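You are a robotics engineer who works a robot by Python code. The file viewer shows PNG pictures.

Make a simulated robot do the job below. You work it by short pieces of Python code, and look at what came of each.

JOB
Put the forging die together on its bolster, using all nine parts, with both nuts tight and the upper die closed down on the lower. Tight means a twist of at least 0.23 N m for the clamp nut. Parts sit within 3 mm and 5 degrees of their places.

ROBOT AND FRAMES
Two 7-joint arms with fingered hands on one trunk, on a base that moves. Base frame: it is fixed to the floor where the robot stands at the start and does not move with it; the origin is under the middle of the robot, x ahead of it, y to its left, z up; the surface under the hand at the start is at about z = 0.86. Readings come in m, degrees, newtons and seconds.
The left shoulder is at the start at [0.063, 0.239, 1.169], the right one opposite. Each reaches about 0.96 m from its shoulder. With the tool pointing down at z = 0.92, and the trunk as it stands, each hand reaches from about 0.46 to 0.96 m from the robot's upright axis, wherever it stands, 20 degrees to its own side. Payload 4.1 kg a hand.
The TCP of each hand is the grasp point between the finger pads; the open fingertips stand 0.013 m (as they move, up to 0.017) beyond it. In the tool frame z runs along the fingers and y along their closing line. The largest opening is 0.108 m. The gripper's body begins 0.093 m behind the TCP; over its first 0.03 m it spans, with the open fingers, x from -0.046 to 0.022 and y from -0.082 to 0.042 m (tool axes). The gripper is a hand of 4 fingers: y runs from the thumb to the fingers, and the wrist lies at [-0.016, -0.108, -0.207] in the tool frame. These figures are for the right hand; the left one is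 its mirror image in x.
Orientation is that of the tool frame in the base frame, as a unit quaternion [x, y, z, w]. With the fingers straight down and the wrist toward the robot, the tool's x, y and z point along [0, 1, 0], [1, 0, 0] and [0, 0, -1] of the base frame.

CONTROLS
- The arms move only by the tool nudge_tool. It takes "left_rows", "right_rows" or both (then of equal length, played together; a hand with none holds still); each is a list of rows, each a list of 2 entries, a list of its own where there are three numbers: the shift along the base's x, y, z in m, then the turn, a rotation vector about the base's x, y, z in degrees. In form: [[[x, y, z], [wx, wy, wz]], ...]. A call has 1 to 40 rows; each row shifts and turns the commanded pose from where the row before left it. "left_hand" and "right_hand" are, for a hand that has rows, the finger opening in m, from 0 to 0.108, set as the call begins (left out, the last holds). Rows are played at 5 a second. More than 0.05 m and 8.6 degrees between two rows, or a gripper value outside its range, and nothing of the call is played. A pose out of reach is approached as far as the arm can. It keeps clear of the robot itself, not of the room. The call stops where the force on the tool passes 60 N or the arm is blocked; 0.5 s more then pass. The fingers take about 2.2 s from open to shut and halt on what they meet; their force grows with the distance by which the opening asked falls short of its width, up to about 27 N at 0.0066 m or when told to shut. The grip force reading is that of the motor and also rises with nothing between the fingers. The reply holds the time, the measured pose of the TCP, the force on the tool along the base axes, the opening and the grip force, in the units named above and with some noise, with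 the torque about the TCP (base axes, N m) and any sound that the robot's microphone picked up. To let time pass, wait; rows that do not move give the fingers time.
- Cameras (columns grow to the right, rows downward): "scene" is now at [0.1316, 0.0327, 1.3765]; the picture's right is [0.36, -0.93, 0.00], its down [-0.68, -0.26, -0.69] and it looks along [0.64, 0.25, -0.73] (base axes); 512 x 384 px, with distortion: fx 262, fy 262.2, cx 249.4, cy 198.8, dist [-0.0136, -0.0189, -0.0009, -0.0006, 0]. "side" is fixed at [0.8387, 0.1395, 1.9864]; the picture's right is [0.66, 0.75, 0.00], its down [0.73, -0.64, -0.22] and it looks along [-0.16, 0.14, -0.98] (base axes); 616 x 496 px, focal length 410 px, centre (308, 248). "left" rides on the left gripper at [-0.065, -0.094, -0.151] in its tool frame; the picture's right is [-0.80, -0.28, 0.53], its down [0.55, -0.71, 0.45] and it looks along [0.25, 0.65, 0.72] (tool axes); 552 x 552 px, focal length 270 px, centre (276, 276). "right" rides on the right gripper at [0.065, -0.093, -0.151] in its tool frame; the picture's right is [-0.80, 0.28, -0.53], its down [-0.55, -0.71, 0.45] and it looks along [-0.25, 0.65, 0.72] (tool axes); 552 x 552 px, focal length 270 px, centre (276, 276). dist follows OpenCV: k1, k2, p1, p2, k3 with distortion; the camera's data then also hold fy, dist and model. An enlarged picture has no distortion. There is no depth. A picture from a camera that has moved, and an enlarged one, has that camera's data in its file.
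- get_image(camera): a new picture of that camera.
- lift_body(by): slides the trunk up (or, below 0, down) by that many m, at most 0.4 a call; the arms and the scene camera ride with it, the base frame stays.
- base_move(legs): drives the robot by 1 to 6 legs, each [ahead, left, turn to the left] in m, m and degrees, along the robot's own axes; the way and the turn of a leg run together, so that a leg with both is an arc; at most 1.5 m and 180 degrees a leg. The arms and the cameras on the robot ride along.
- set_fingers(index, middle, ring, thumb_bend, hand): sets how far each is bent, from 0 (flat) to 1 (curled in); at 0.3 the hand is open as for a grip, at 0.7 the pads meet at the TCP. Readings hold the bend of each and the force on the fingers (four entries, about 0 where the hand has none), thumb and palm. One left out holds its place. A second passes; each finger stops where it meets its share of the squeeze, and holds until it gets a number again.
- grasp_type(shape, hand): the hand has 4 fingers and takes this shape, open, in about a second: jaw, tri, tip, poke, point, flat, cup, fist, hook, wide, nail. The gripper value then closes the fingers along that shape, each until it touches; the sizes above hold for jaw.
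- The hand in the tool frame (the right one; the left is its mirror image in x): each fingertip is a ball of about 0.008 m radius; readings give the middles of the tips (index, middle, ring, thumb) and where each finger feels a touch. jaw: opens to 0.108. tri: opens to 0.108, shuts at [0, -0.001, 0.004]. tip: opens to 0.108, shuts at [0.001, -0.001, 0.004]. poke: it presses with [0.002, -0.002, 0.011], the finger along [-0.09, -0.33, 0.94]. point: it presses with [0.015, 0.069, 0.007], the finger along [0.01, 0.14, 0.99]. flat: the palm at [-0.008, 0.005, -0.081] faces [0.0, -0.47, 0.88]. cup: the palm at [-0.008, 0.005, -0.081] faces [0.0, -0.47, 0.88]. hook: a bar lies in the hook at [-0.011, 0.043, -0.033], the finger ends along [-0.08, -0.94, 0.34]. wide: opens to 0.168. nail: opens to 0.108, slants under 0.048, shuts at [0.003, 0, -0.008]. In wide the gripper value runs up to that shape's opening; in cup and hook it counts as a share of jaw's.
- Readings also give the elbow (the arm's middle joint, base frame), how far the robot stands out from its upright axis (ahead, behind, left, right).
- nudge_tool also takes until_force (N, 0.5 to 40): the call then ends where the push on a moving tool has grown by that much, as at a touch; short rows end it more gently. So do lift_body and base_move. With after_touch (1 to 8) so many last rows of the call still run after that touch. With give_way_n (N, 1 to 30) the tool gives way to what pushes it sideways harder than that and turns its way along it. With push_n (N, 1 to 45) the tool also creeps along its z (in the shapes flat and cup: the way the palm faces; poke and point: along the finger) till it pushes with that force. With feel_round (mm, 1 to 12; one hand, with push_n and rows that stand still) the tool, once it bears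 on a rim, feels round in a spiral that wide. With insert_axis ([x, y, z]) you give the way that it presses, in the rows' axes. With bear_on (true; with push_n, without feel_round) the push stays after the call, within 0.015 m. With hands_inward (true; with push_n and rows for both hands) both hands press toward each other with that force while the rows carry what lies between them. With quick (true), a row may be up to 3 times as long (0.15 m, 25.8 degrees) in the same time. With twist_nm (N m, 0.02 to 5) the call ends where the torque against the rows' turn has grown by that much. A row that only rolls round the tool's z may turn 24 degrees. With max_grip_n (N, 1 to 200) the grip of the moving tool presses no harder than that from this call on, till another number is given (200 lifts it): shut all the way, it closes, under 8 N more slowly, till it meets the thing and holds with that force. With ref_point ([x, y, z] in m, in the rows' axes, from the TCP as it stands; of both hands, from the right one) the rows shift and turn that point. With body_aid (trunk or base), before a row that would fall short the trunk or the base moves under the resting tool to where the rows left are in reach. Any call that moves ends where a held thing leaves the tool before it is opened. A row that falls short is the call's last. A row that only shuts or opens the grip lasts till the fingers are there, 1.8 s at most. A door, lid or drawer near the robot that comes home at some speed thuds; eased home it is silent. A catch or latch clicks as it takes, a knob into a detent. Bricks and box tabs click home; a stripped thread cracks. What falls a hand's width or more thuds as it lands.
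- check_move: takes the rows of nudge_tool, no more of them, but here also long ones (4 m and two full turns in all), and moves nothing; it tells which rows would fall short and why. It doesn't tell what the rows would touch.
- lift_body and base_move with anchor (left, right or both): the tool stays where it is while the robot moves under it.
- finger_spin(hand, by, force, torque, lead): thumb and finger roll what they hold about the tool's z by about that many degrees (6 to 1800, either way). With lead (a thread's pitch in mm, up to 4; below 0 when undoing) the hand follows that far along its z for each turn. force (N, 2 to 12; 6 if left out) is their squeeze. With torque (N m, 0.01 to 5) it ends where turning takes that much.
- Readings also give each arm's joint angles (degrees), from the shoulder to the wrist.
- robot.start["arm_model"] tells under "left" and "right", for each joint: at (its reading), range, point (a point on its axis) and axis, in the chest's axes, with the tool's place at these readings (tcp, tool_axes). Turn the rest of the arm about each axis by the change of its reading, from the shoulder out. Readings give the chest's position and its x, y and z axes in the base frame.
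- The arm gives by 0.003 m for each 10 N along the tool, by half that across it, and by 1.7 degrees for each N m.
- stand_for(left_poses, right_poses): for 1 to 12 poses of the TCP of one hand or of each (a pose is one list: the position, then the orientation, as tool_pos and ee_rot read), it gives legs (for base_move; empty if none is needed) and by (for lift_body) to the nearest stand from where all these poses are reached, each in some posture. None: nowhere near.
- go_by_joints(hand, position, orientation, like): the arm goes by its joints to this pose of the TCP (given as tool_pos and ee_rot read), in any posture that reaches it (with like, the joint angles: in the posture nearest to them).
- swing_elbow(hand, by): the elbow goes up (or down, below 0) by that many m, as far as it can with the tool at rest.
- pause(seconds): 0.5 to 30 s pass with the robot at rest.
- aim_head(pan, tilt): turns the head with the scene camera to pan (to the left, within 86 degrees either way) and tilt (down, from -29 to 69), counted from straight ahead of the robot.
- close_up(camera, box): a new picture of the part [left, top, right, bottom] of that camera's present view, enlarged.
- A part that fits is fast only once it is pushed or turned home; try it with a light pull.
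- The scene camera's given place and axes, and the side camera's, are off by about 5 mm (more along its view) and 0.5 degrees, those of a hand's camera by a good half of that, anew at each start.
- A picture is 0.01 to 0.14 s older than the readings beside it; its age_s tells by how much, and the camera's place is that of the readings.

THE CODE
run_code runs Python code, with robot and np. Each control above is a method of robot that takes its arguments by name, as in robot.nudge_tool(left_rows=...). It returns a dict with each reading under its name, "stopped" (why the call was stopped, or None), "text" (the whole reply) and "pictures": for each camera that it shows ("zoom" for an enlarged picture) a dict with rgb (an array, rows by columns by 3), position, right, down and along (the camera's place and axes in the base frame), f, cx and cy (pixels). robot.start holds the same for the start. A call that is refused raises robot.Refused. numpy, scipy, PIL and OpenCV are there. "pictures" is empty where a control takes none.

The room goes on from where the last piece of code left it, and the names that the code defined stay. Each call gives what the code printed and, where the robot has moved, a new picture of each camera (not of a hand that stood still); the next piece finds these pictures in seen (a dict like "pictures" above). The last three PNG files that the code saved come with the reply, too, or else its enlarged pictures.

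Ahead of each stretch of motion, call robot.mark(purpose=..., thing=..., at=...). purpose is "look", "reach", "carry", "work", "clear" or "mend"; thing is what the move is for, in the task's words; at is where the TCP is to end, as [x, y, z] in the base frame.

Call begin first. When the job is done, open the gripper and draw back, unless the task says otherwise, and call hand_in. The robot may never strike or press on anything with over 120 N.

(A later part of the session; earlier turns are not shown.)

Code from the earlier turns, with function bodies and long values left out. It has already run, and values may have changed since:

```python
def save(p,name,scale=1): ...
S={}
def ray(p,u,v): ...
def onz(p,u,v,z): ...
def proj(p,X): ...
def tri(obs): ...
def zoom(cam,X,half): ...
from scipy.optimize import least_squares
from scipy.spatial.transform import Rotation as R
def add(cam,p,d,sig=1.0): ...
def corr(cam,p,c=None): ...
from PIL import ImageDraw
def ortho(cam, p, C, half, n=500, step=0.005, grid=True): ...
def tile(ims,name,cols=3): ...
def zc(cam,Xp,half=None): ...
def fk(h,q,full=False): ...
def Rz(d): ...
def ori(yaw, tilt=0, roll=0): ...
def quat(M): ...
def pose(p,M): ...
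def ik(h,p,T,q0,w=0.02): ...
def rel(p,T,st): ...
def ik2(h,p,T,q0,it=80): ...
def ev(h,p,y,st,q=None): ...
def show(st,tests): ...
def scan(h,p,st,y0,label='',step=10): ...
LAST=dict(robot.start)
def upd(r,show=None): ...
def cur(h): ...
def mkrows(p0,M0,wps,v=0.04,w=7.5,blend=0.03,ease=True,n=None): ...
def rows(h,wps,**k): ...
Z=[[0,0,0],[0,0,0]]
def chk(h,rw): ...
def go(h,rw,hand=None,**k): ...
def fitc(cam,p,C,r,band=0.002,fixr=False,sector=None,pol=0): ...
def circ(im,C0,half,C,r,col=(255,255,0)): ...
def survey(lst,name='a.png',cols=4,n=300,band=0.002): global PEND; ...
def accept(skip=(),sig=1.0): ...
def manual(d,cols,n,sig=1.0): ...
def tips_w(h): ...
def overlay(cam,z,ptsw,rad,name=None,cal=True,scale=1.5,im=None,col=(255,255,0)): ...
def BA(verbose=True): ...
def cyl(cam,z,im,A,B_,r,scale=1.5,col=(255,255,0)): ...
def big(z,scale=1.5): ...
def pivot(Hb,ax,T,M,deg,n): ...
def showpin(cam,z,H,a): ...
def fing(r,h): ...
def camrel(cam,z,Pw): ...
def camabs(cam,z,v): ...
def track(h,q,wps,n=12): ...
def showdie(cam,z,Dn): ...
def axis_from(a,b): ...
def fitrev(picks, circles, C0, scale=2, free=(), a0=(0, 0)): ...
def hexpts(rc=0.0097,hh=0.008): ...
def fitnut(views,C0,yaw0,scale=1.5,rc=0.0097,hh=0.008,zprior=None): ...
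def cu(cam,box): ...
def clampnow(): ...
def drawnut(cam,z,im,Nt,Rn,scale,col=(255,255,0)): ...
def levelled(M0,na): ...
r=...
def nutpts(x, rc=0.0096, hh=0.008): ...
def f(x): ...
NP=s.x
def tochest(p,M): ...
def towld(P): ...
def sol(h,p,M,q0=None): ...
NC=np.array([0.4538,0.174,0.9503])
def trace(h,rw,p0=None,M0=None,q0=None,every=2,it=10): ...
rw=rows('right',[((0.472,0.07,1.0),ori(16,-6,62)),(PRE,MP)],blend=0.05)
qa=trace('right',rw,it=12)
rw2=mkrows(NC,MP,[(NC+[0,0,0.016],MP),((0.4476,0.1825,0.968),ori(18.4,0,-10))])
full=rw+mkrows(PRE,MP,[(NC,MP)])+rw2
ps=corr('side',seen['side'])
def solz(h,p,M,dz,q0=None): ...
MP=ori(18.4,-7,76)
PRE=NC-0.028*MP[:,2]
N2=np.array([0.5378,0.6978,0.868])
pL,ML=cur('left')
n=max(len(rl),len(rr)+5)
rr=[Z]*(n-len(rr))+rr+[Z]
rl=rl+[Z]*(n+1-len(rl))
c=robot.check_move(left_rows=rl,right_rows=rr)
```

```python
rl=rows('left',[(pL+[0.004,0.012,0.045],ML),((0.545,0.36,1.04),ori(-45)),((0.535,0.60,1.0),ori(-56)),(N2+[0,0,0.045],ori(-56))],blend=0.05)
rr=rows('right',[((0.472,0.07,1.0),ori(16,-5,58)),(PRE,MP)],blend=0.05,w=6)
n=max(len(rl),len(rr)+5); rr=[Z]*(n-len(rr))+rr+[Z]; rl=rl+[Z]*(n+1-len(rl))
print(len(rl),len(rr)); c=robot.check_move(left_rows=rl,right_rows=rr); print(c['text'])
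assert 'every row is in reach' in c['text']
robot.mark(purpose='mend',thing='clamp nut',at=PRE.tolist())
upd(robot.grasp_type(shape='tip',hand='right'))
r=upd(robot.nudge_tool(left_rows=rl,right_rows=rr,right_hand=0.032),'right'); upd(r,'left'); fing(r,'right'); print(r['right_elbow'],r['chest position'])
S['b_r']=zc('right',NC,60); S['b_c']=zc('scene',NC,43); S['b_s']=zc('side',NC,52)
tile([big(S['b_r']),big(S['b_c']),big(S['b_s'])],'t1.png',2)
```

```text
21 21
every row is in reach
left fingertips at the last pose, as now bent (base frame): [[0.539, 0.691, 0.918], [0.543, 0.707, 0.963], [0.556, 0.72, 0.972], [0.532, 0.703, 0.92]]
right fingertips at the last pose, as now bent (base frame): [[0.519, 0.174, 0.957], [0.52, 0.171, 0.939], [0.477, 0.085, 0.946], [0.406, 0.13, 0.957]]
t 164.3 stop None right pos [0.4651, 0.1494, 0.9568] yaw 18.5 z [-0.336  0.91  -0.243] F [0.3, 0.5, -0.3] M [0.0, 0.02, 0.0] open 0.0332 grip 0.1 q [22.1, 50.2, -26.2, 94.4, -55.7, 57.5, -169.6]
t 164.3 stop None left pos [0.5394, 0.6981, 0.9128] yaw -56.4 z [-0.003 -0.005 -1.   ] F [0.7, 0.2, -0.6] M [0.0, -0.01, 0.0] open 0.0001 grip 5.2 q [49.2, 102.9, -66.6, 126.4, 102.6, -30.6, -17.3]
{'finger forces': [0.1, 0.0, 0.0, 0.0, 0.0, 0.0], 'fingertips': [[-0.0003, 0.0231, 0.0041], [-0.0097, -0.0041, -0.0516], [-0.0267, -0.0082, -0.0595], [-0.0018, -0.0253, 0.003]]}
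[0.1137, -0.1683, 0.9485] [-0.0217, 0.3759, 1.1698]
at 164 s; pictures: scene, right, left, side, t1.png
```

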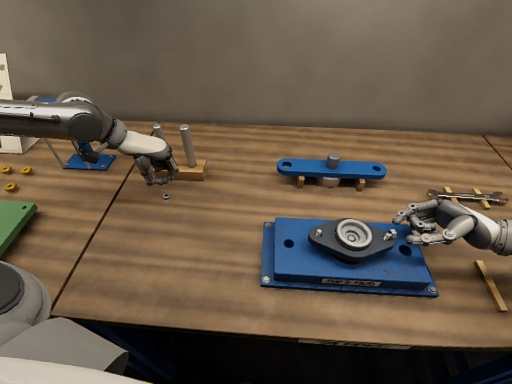

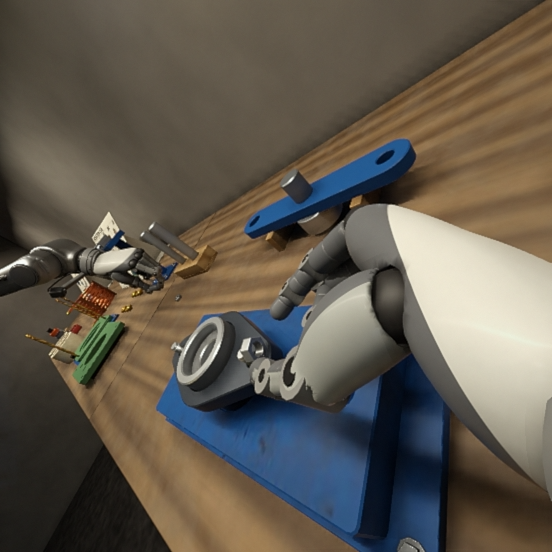

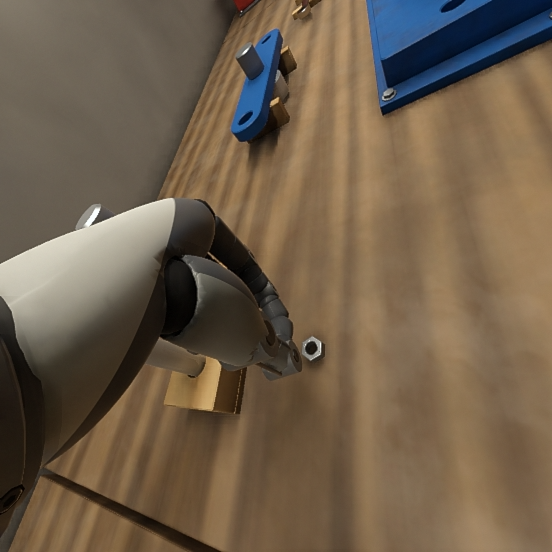

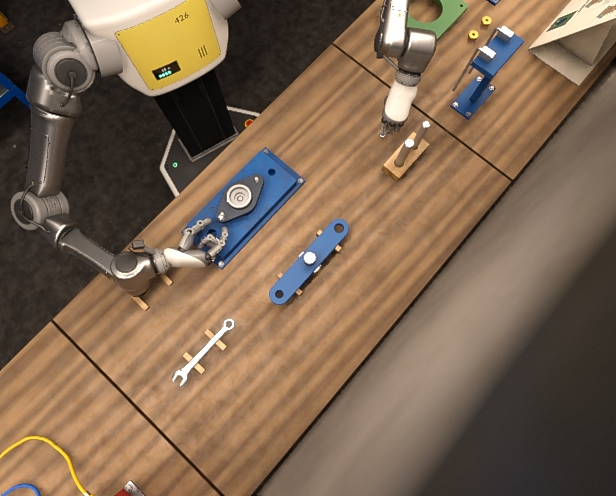

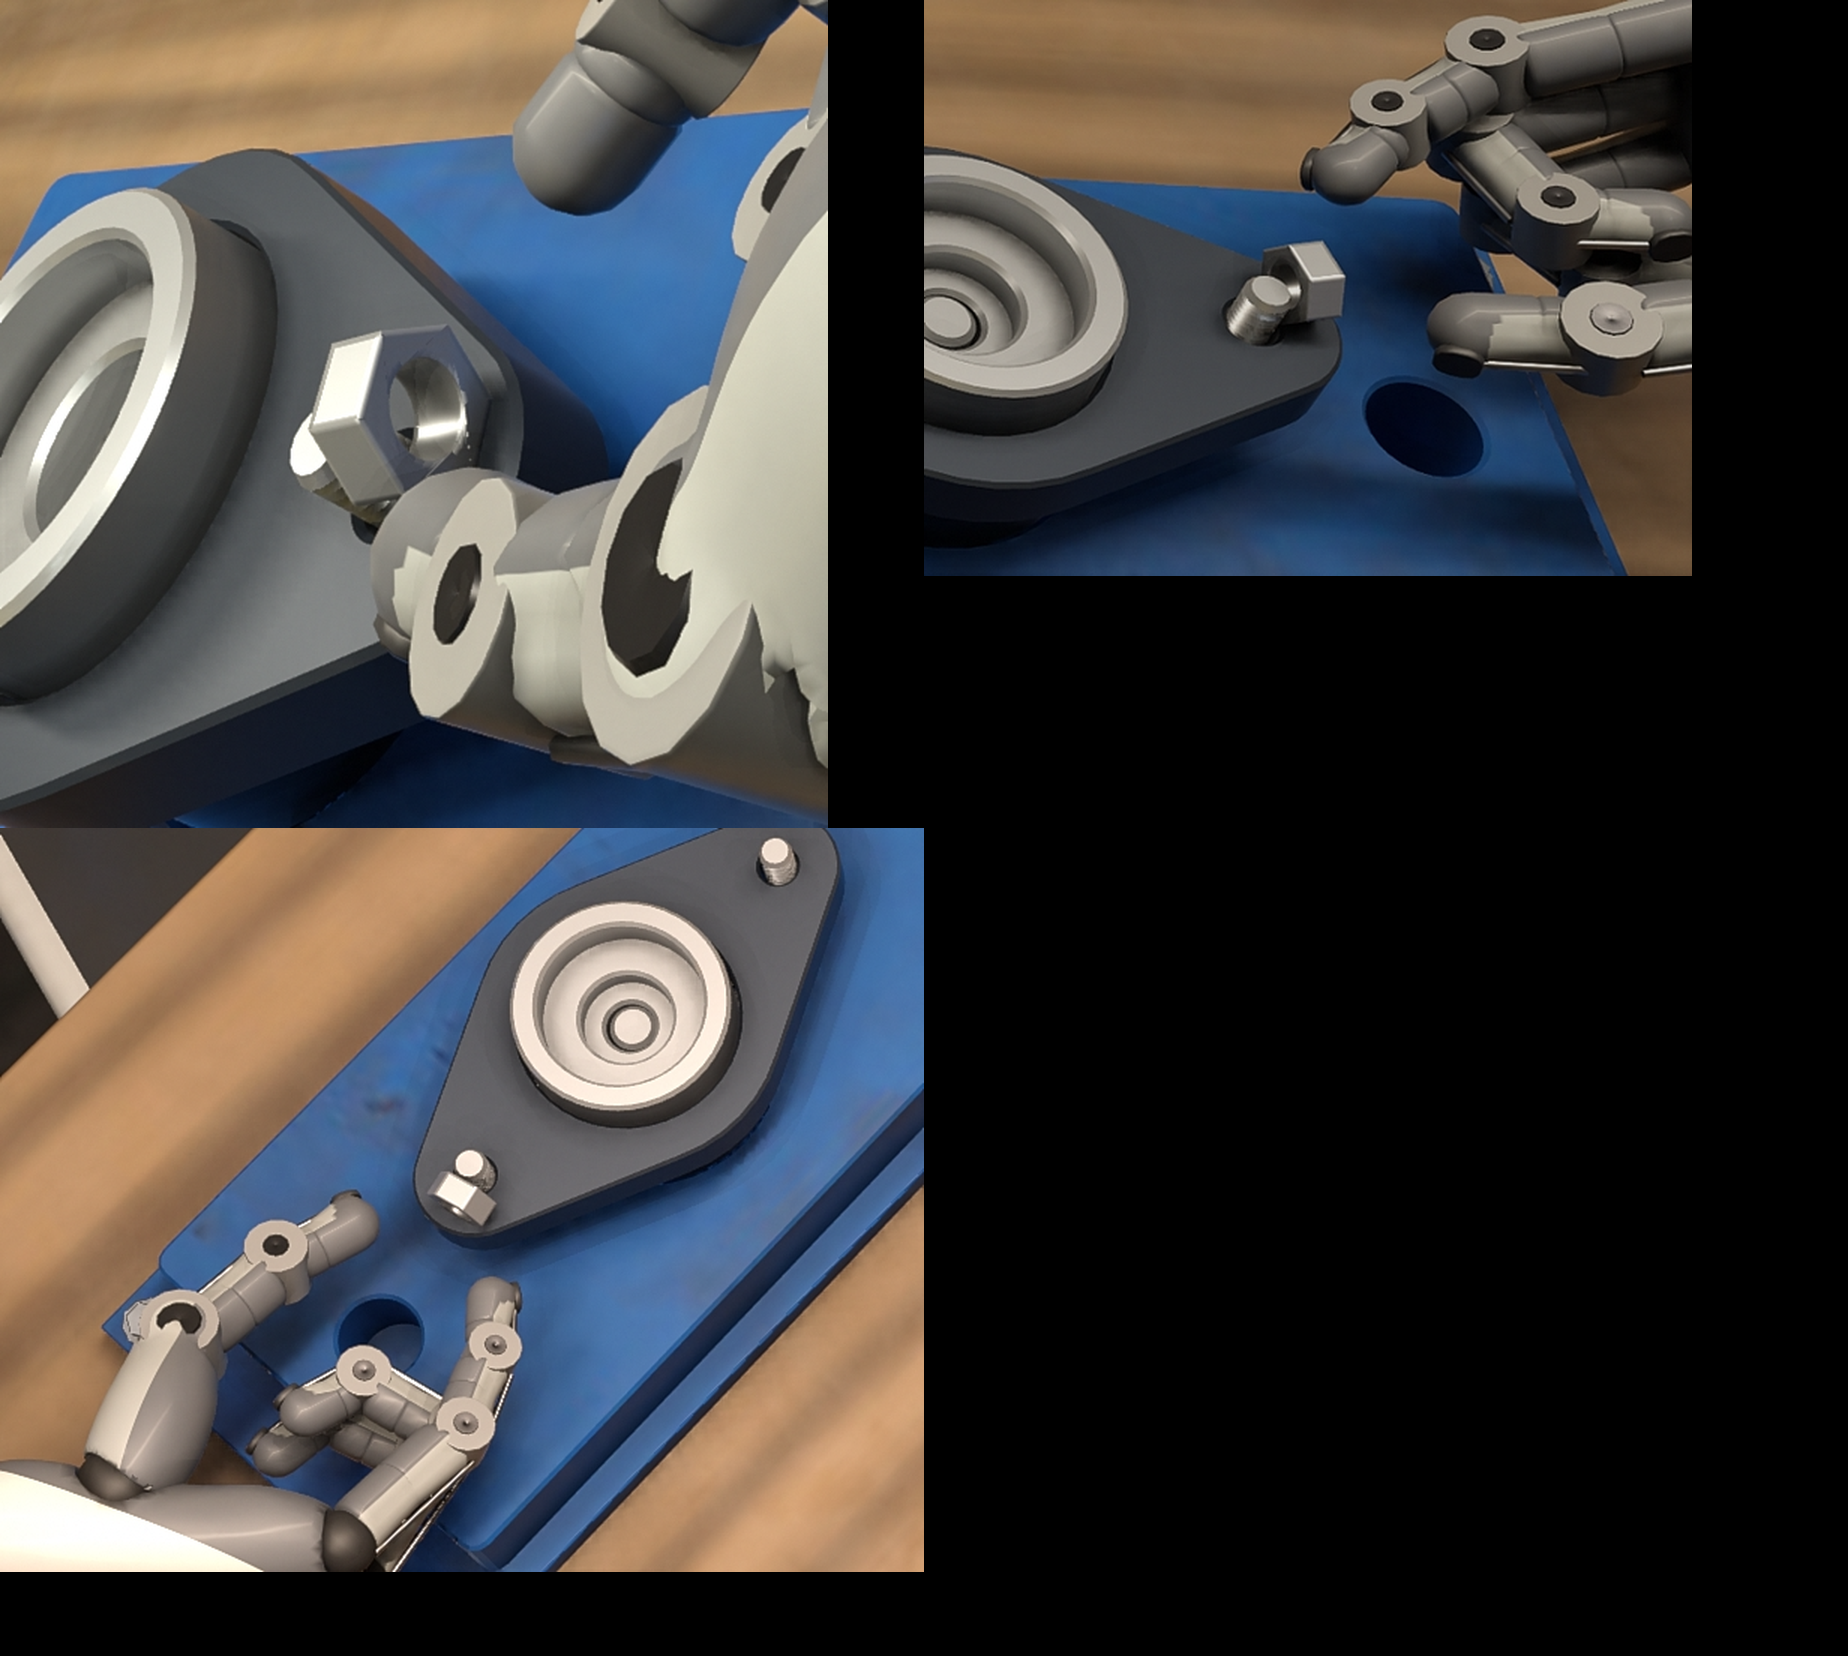

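```python
def ovl(cam,z,NPx=None,tips=None,sc=1.5,extra=()):
    q=corr(cam,z); im=big(z,sc); d=ImageDraw.Draw(im)
    if NPx is not None:
        for P_ in nutpts(NPx[:5],NPx[5]):
            u=proj(q,P_)*sc-.5; d.line([tuple(a) for a in np.vstack([u,u[:1]])],fill=(255,255,0))
    t=np.linspace(0,6.283,60)
    for c_,rr in extra:
        u=proj(q,np.c_[c_[0]+rr*np.cos(t),c_[1]+rr*np.sin(t),0*t+c_[2]])*sc-.5; d.line([tuple(a) for a in u],fill=(255,0,0))
    if tips is not None: overlay(cam,z,tips,0.0078,scale=sc,im=im,col=(0,255,0))
    return im
SR=np.array([0.4476,0.1825,0.9533]); SL=np.array([0.4319,0.3135,0.9533])
upd(robot.check_move(right_rows=[Z])) if False else None
tw=tips_w('right')[[0,3]]; print(tw)
S['b_c']=zc('scene',NC+[0,-0.015,0],24);S['b_s']=zc('side',NC+[0,-0.015,0],26)
ims=[ovl(c,S[k],NP,tw,extra=[(SR,0.004)]) for c,k in(('right','b_r'),('scene','b_c'),('side','b_s'))]
ims[0].save('t1.png'); tile(ims[1:],'t2.png',2)
```

```text
[[0.4855 0.1603 0.9527]
 [0.4402 0.1437 0.9574]]
at 164 s; pictures: t1.png, t2.png
```

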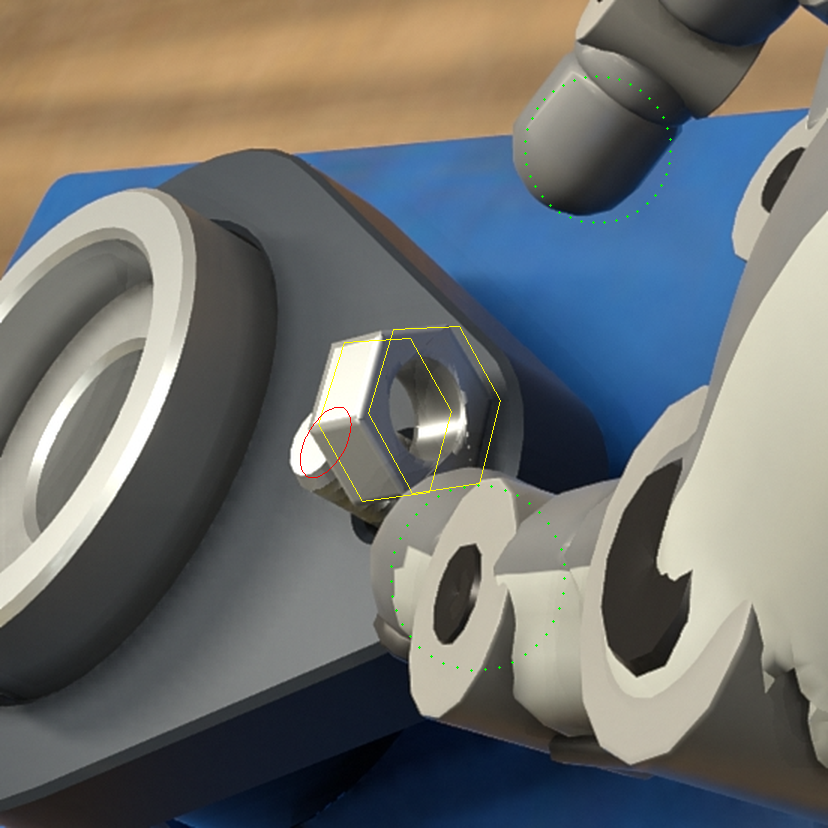

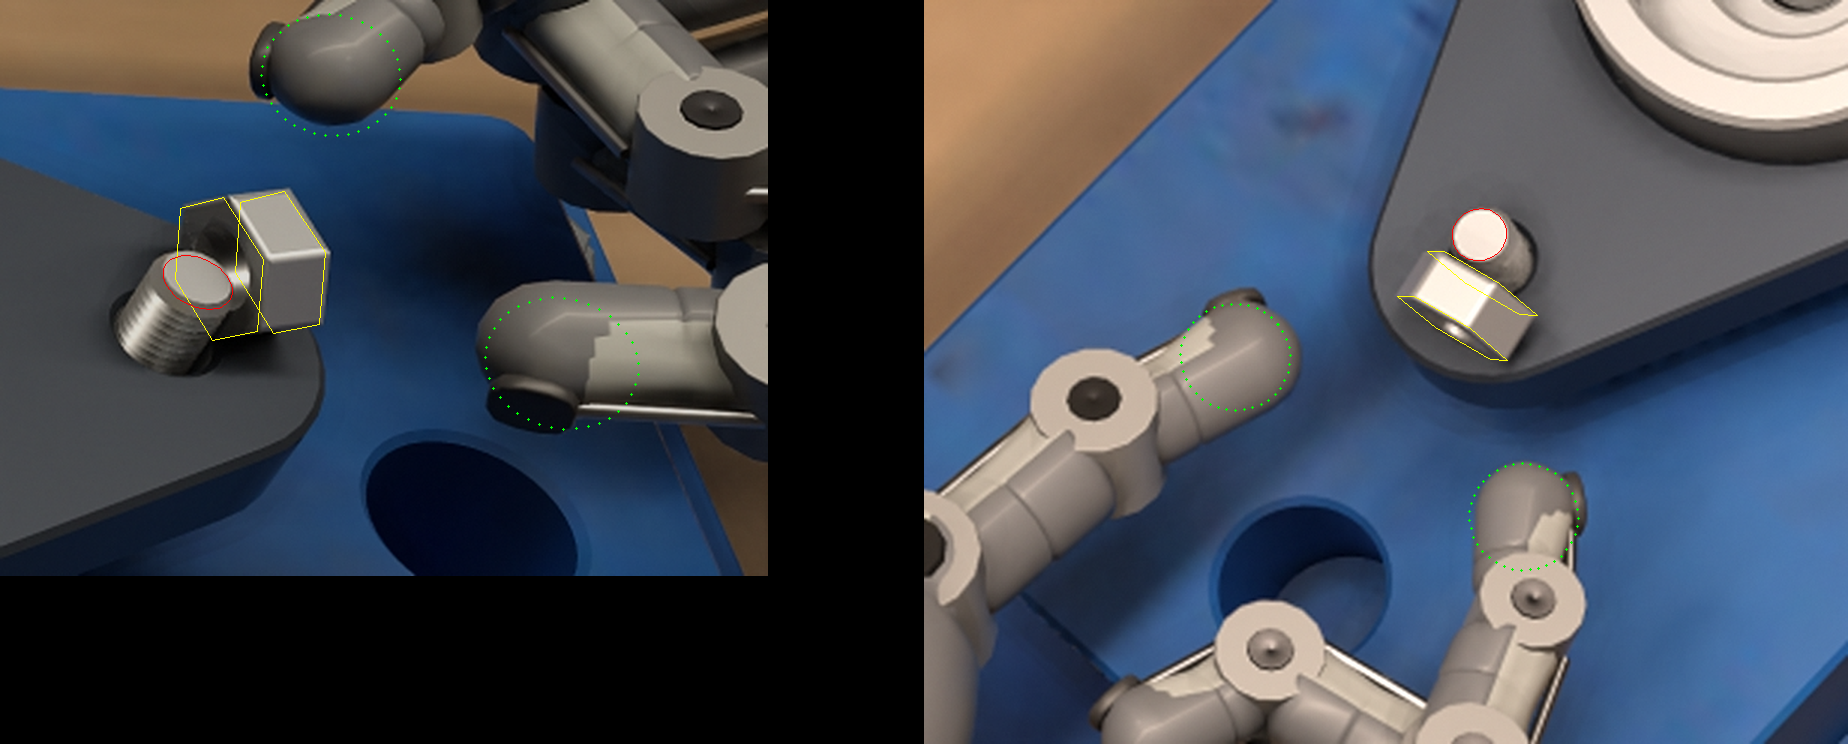

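```python
av=np.array([np.cos(NP[3]),np.sin(NP[3]),0]); bv=np.cross([0,0,1.],av)
NC=NP[:3]+0.0003*bv
PC=np.array([-0.0002,-0.001,0.0033])
MP=ori(18.4,-6,76)
T=NC+0.0003*av+[0,0,-0.0002]-MP@PC
robot.mark(purpose='mend',thing='clamp nut',at=T.tolist())
# commanded pose was PRE; steps are relative to the commanded pose, so use the measured error as feed-forward
r=go('right',rows('right',[(T,MP)],v=0.012)+[Z],hand=0.028); print(T); fing(r,'right')
tw=tips_w('right')[[0,3]]; print(tw, [( (t-NC)@av,(t-NC)@bv,(t-NC)[2]) for t in tw])
S['c_r']=zc('right',NC,46); S['c_c']=zc('scene',NC,22); S['c_s']=zc('side',NC,26)
ims=[ovl(c,S[k],NP,tw) for c,k in(('right','c_r'),('scene','c_c'),('side','c_s'))]
ims[0].save('t1.png'); tile(ims[1:],'t2.png',2)
```

```text
t 165.6 stop None right pos [0.4552, 0.1704, 0.9505] yaw 18.5 z [-0.332  0.913 -0.237] F [-0.4, -0.1, -0.2] M [0.01, 0.04, 0.0] open 0.0248 grip 0.1 q [20.7, 48.7, -26.7, 97.2, -57.6, 54.9, -169.3]
[0.4563 0.1716 0.951 ]
{'finger forces': [0.0, 0.1, 0.0, 0.0, 0.1, 0.0], 'fingertips': [[0.0007, 0.0209, 0.0047], [-0.0093, -0.005, -0.0515], [-0.0267, -0.0082, -0.0595], [-0.0013, -0.023, 0.0026]]}
[[0.4734 0.1815 0.9479]
 [0.4326 0.1652 0.951 ]] [(np.float64(-0.0005157615406475187), np.float64(0.020453015040085235), np.float64(-0.0023681862070119575)), (np.float64(0.0020674932833110813), np.float64(-0.02335668161320388), np.float64(0.0007394292230699095))]
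at 166 s; pictures: scene, right, side, t1.png, t2.png
```

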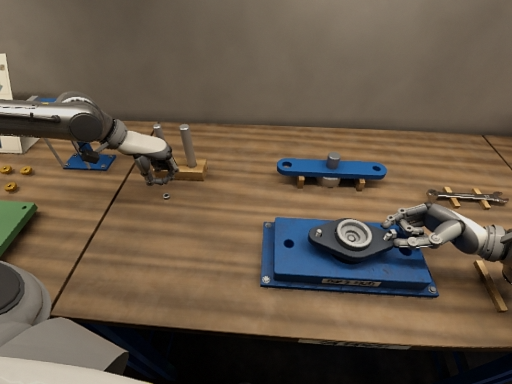

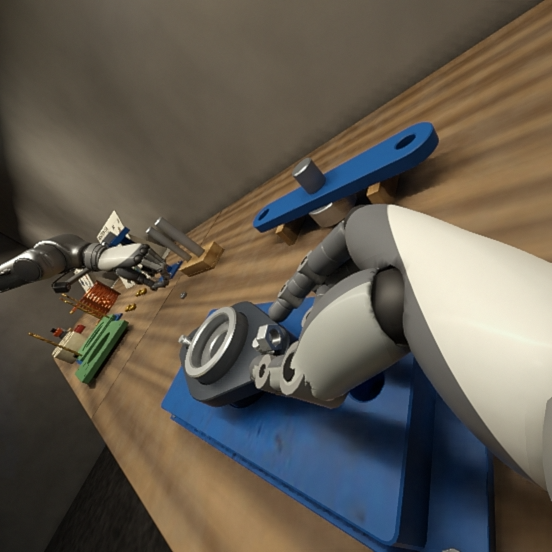

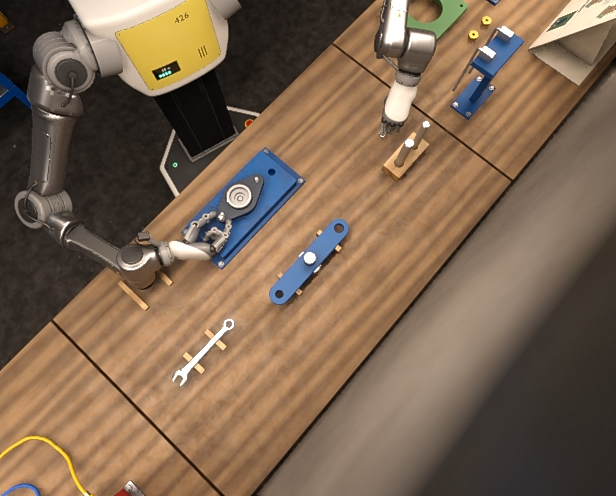

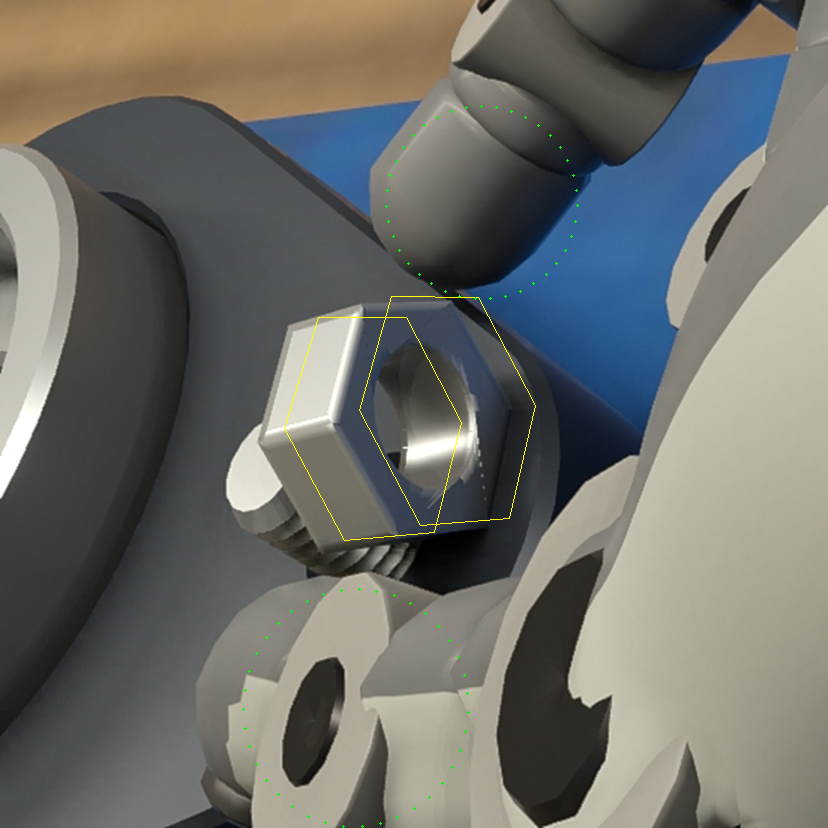

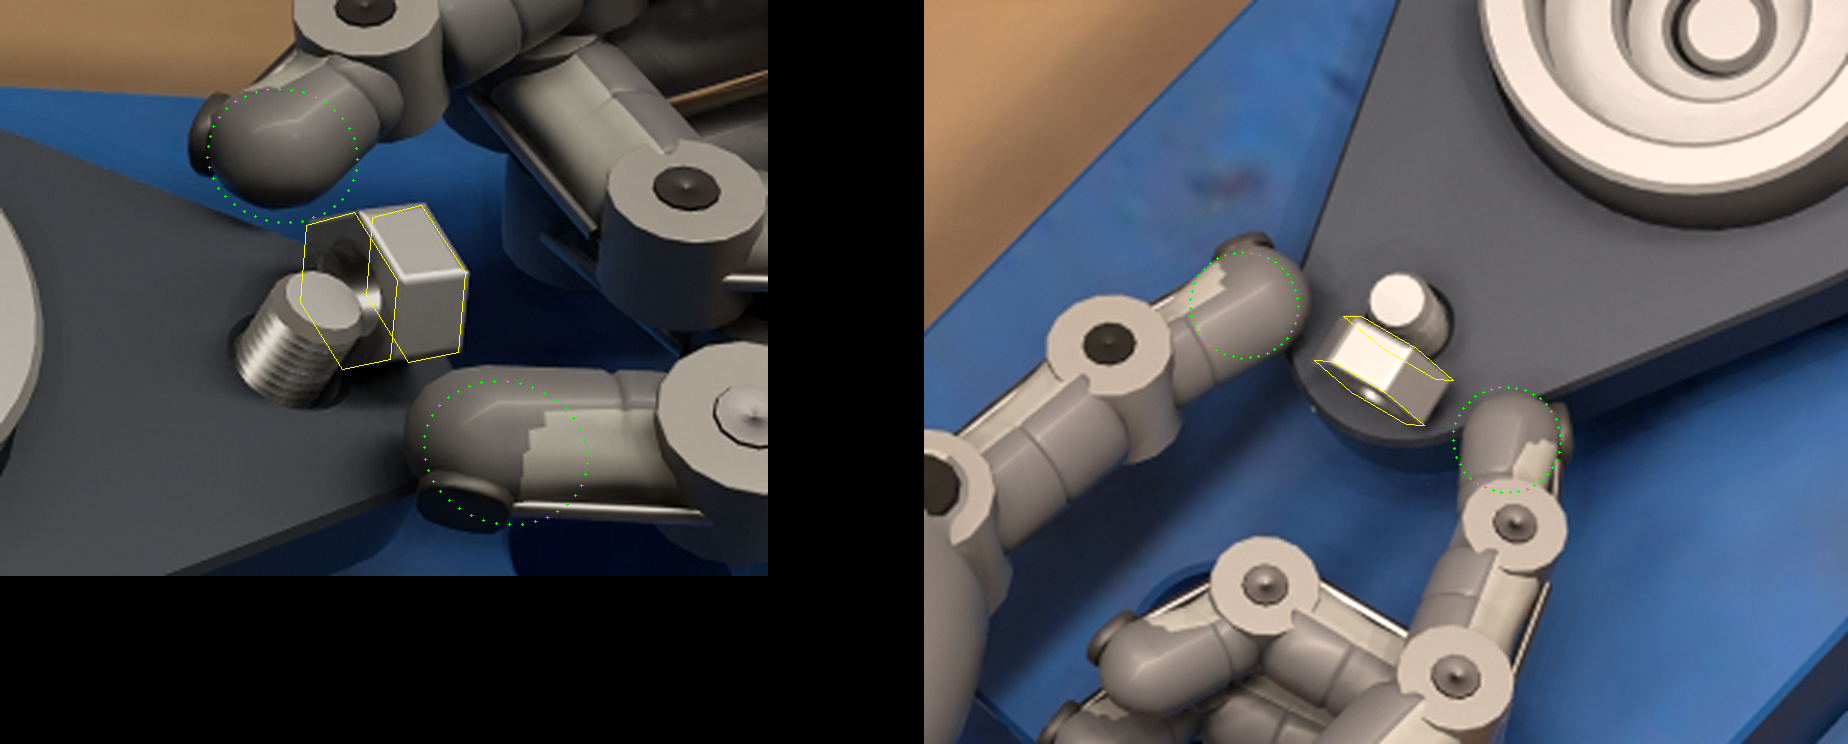

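```python
qc=corr('scene',S['c_c']); qs=corr('side',S['c_s'])
def t2(a,b): return tri([(qc,a[0]/1.5,a[1]/1.5),(qs,b[0]/1.5,b[1]/1.5)])
top,e0=t2((414,242),(449,355)); I_,e1=t2((281,141),(587,439)); T_,e2=t2((484,443),(331,303))
c0=top-[0,0,0.0083]; print(c0,e0,e1,e2)
for t in (I_,T_): print(np.round([(t-c0)@av*1000,(t-c0)@bv*1000,(t-c0)[2]*1000],1))
# hand pose now, from the camera's pose
def hand_from_cam(h,z):
    sx=1 if h=='right' else -1
    if h not in CT:
        raise KeyError
CT={}
Mc=np.stack([S['c_r']['right'],S['c_r']['down'],S['c_r']['along']],1)
print(S['c_r']['position'], cur('right')[0]+cur('right')[1]@np.array([0.065,-0.093,-0.151]))
print(S['b_r']['position'])
```

```text
[0.454  0.1743 0.9507] [0.1, 0.1] [0.1, 0.1] [0.4, 0.4]
[-1.  21.5 -1.1]
[  0.5 -21.9   0.3]
[0.4173 0.0195 1.0601] [0.4188 0.0199 1.0587]
[ 0.4293 -0.0008  1.0678]
at 166 s; pictures: none, as the robot has not moved
```

```python
robot.mark(purpose='mend',thing='clamp nut',at=cur('right')[0].tolist())
r=go('right',[Z,Z],hand=0.0,max_grip_n=4); fing(r,'right'); print(r['text'][:300])
S['d_r']=zc('right',NC,46); S['d_c']=zc('scene',NC,22); S['d_s']=zc('side',NC,26)
ims=[ovl(c,S[k],NP) for c,k in(('right','d_r'),('scene','d_c'),('side','d_s'))]
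ims[0].save('t1.png'); tile(ims[1:],'t2.png',2)
```

```text
t 167.1 stop None right pos [0.4566, 0.1705, 0.9504] yaw 18.3 z [-0.327  0.915 -0.237] F [4.4, 0.6, -0.2] M [0.01, -0.04, -0.05] open 0.0113 grip 3.9 q [20.6, 48.6, -26.7, 97.1, -57.6, 54.8, -169.4]
{'mean force': [2.02, -0.32, 0.17], 'finger forces': [6.1, 0.0, 0.0, 0.0, 2.4, 0.0], 'fingertips': [[0.0002, 0.0154, 0.0045], [-0.0083, -0.0043, -0.0563], [-0.0267, -0.0068, -0.0657], [-0.0001, -0.0149, 0.0032]], 'touch': [[-0.0015, 0.0146, 0.0085], None, None, [0.0009, -0.0087, 0.0032]]}
t: 167.1
left_tool_pos: [0.5398, 0.6984, 0.9125]
left_ee_rot: [0.957, 0.289, -0.002, 0.002]
left_wrist_force: [0.4, 0.4, -0.2]
left_mean force: [-0.03, 0.22, 0.09]
left_moment: [-0.01, -0.03, 0.0]
left_opening: 0.0001
left_grasp_force: 5.1
left_shape: nail
left_bend: [0.74, 0.99, 1.0, 0.29]
left_fin
at 167 s; pictures: scene, right, side, t1.png, t2.png
```

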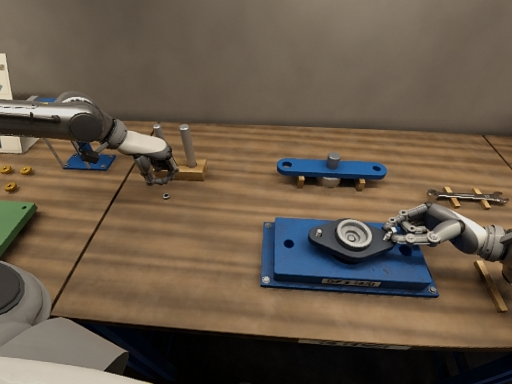

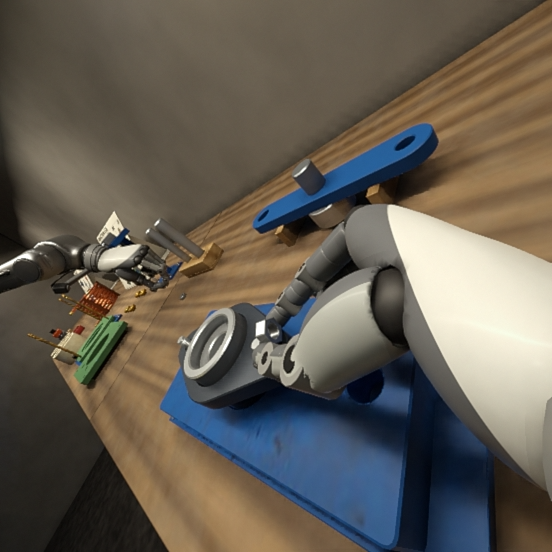

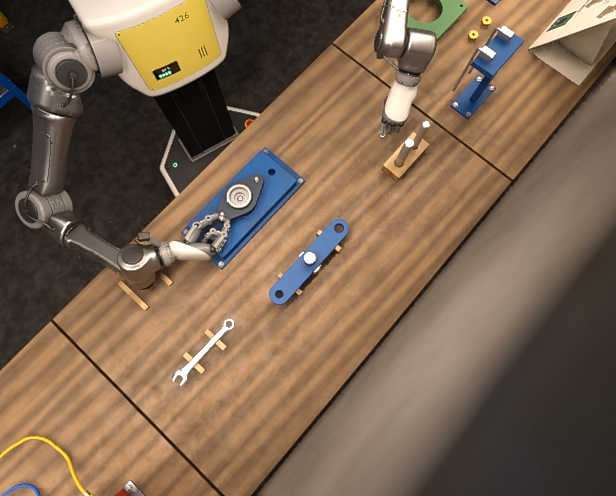

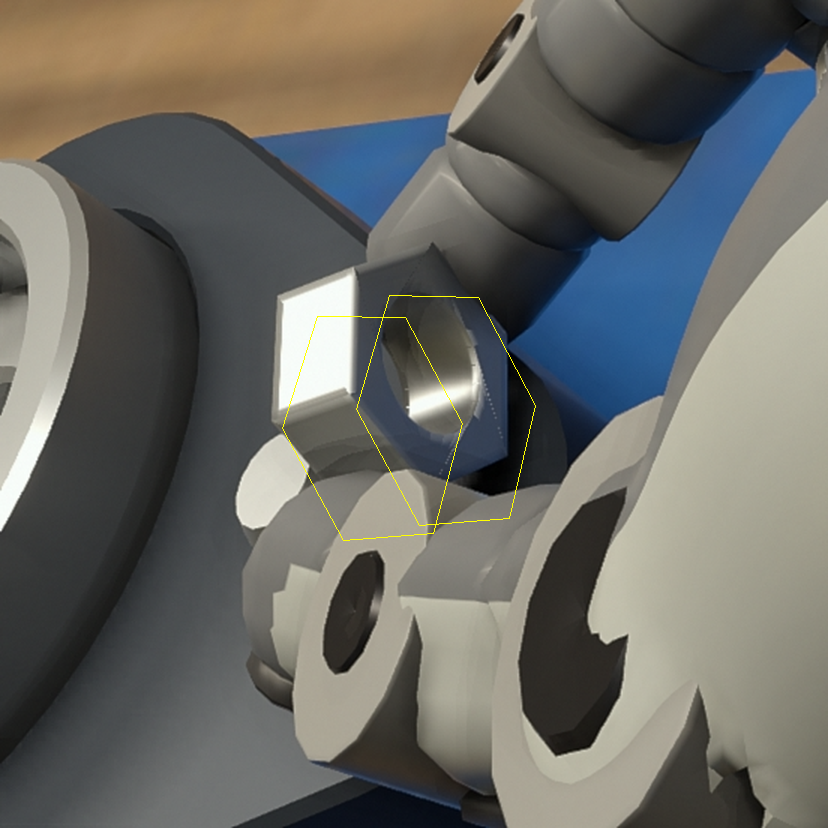

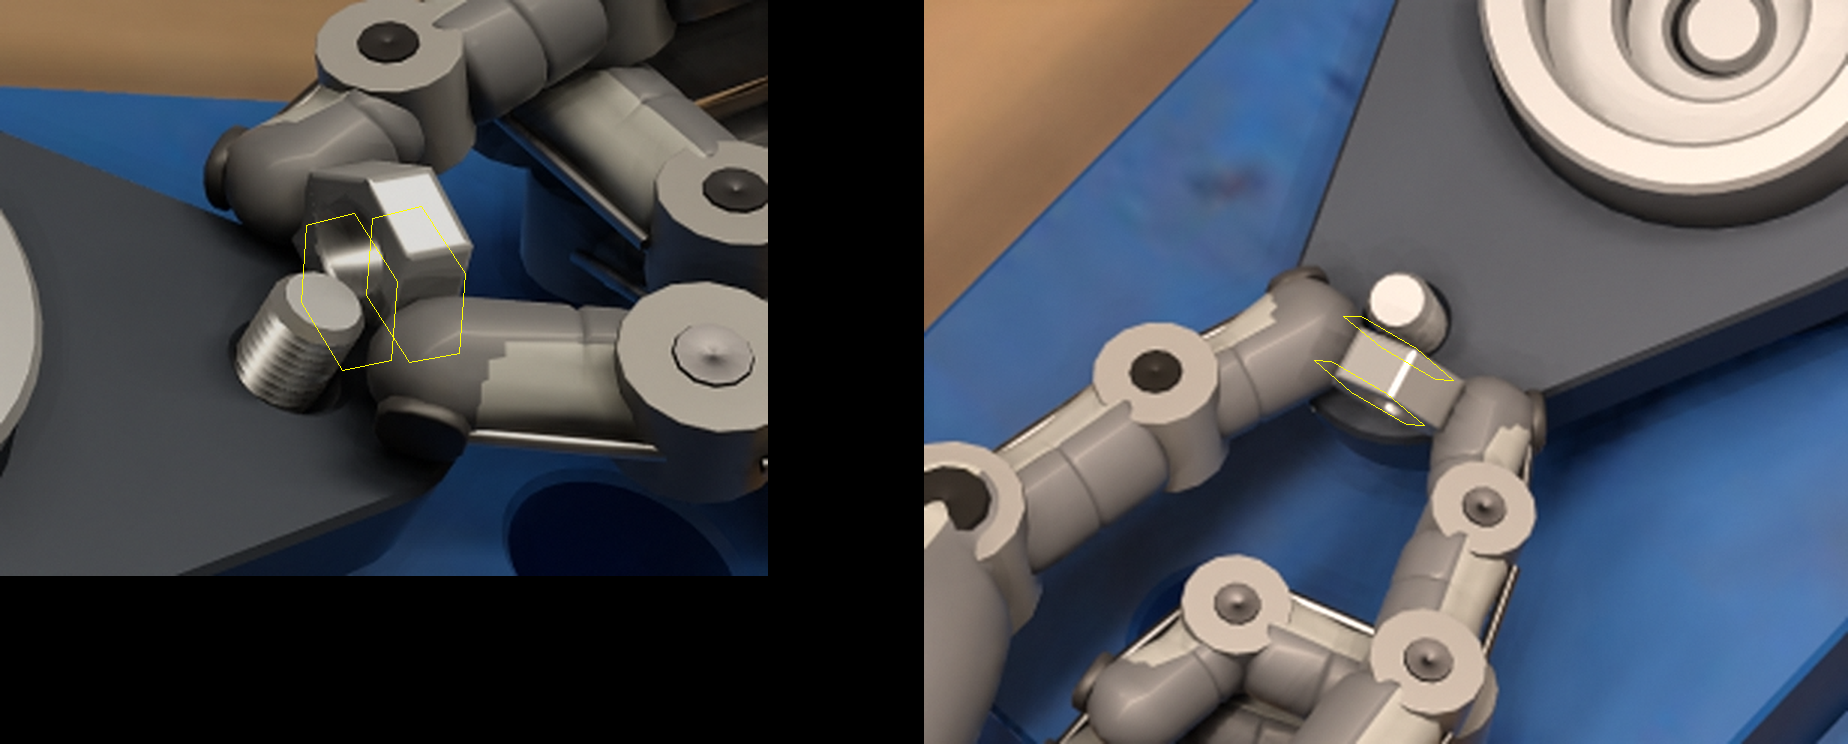

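```python
def nut6(c,Rn,rc=0.0096,hh=0.008):
    an=np.radians(np.arange(6)*60.); ring=np.c_[np.cos(an)*rc,np.sin(an)*rc,0*an]
    return c+(ring+[0,0,hh/2])@Rn.T, c+(ring-[0,0,hh/2])@Rn.T   # 'o' face (+axis), 'i' face
def fit6(views,c0,R0_,free=()):
    def f(x):
        Rn=R.from_rotvec(x[3:6]).as_matrix()@R0_; O,I=nut6(x[:3],Rn); r=[]; k=6
        for cam,z,d in views:
            q=corr(cam,z); off=np.zeros(3)
            if cam in free: off=x[k:k+3]; k+=3; r+=list(off*1000*0.1)
            for key,uv in d.items():
                w=(O if key[0]=='o' else I)[int(key[1])]+off
                r+=list((proj(q,w)[0]-np.array(uv)/1.5)*np.linalg.norm(w-q['position'])/q['f']*1000)
        return r
    n=sum(v[0] in free for v in views)
    s=least_squares(f,np.r_[c0,0,0,0,np.zeros(3*n)],x_scale=[1e-3]*3+[.05]*3+[1e-3]*3*n)
    Rn=R.from_rotvec(s.x[3:6]).as_matrix()@R0_
    print('c',s.x[:3],'axis',Rn[:,2],'corner0',Rn[:,0],'off',s.x[6:],'rms %.2f'%np.sqrt(np.mean(s.fun**2)))
    return s.x[:3],Rn
def draw6(cam,z,c,Rn,tips=None,extra=(),sc=1.5):
    q=corr(cam,z); im=ovl(cam,z,None,tips,sc,extra); d=ImageDraw.Draw(im)
    for P_,col in zip(nut6(c,Rn),((255,255,0),(255,160,0))):
        u=proj(q,P_)*sc-.5; d.line([tuple(a) for a in np.vstack([u,u[:1]])],fill=col)
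        if col[1]==255:
            for k in range(6): d.text(tuple(u[k]),str(k),fill=(255,0,255))
    return im
RN0=np.stack([bv,[0,0,1.],av],1); print(np.linalg.det(RN0))
c1,Rn1=fit6([('right',S['d_r'],{'i1':(279,297),'o1':(357,266),'o0':(432,243),'o2':(351,392),'i2':(274,421),'o5':(507,338),'o4':(507,456)}),
 ('scene',S['d_c'],{'o1':(431,168),'o2':(472,244),'i2':(408,258),'i0':(311,176),'i5':(293,243),'i1':(366,176)}),
 ('side',S['d_s'],{'i1':(1414-924,352),'o1':(1391-924,398),'o2':(1335-924,371),'o0':(1440-924,429),'i0':(1465-924,383)})],NC,RN0,free=('right',))
p_,M_=cur('right'); print('in tool',M_.T@(c1-p_),M_.T@Rn1)
tw=tips_w('right')[[0,3]]; print((tw-c1)@Rn1*1000)
ims=[draw6(c,S[k],c1,Rn1,tw) for c,k in(('right','d_r'),('scene','d_c'),('side','d_s'))]
tile(ims[1:],'t2.png',2)
```

```text
0.9999999999999999
c [0.4577 0.175  0.9535] axis [ 0.3845 -0.9229 -0.0193] corner0 [0.9068 0.3737 0.195 ] off [-0.0022 -0.0006  0.0001] rms 0.22
in tool [0.0041 0.0022 0.003 ] [[ 0.3012  0.9205 -0.2491]
 [ 0.9536 -0.2911  0.0773]
 [-0.0013 -0.2608 -0.9654]]
[[ 11.435   -7.8565   0.5433]
 [-17.5468   1.0259  -0.4701]]
at 167 s; pictures: t2.png
```

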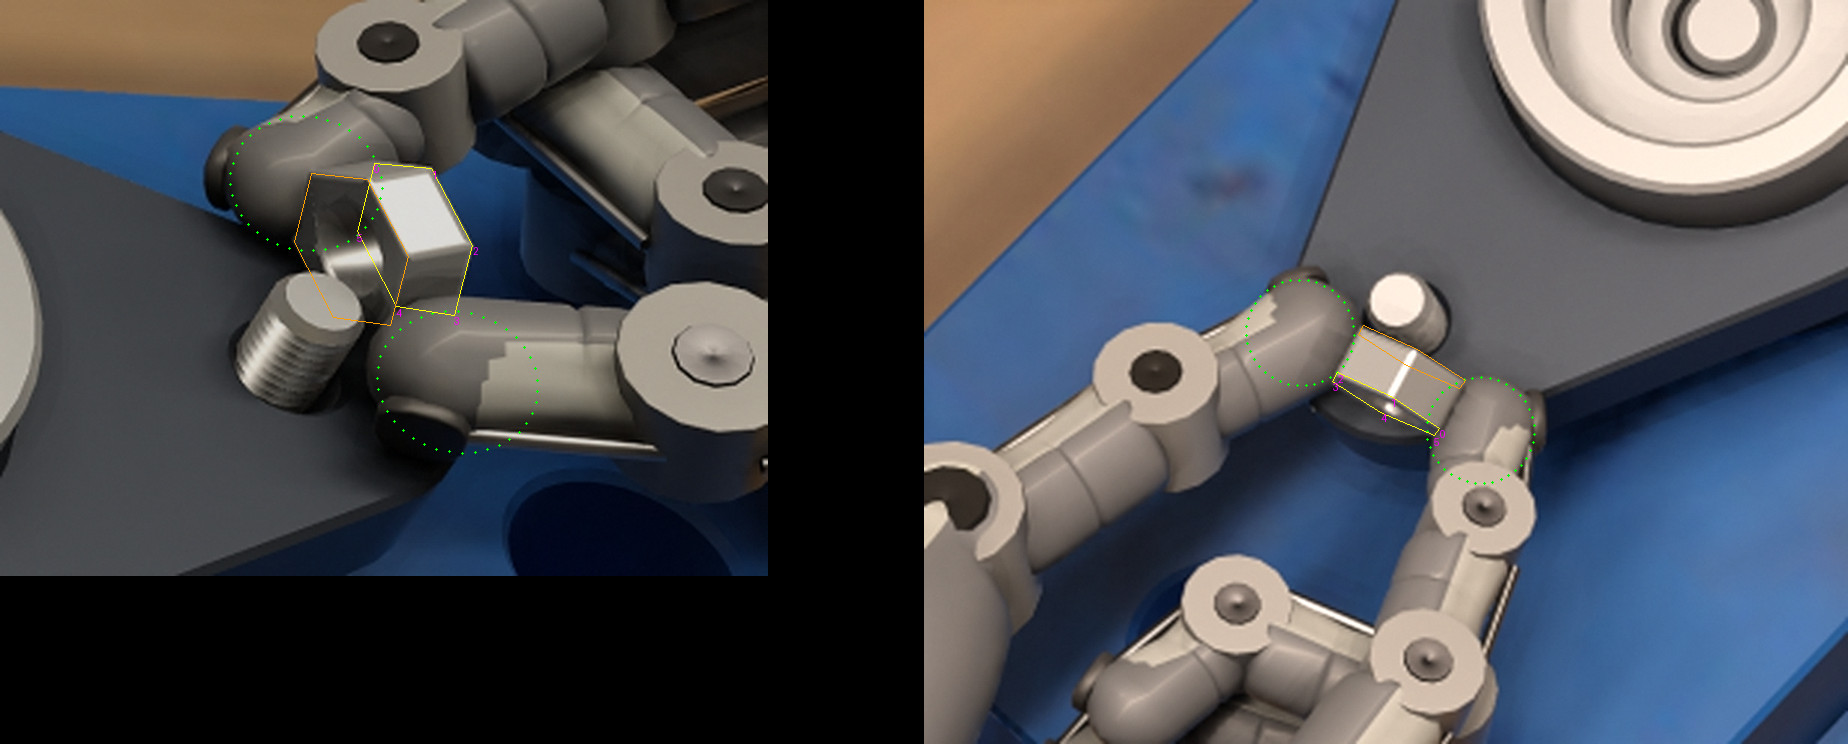

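```python
p_,M_=cur('right')
robot.mark(purpose='carry',thing='clamp nut',at=(p_+[0,0,0.013]).tolist())
r=go('right',[[[0.0003,0,0.002],[0,0,0]],[[0,0,0.004],[0,0,0]],[[0,0,0.004],[0,0,0]],[[0,0,0.003],[0,0,0]],Z],max_grip_n=3); fing(r,'right')
Nn=c1+[0,0,0.013]
S['e_r']=zc('right',Nn,46); S['e_c']=zc('scene',Nn,22); S['e_s']=zc('side',Nn,26)
ims=[draw6(c,S[k],Nn,Rn1) for c,k in(('right','e_r'),('scene','e_c'),('side','e_s'))]
ims[0].save('t1.png'); tile(ims[1:],'t2.png',2)
```

```text
t 168.3 stop None right pos [0.4552, 0.172, 0.9633] yaw 18.4 z [-0.329  0.913 -0.24 ] F [0.4, -0.1, -0.3] M [0.02, 0.0, 0.03] open 0.0136 grip 3.2 q [21.4, 49.4, -26.4, 98.2, -57.5, 54.7, -167.6]
{'finger forces': [2.8, 0.0, 0.0, 0.1, 2.8, 0.1], 'fingertips': [[0.0003, 0.0126, 0.0036], [-0.009, -0.0033, -0.0583], [-0.0267, -0.0068, -0.0657], [0.0001, -0.0174, 0.0032]], 'touch': [[0.0016, 0.0077, 0.0044], None, None, [-0.0003, -0.0098, 0.0028]]}
at 168 s; pictures: scene, right, side, t1.png, t2.png
```

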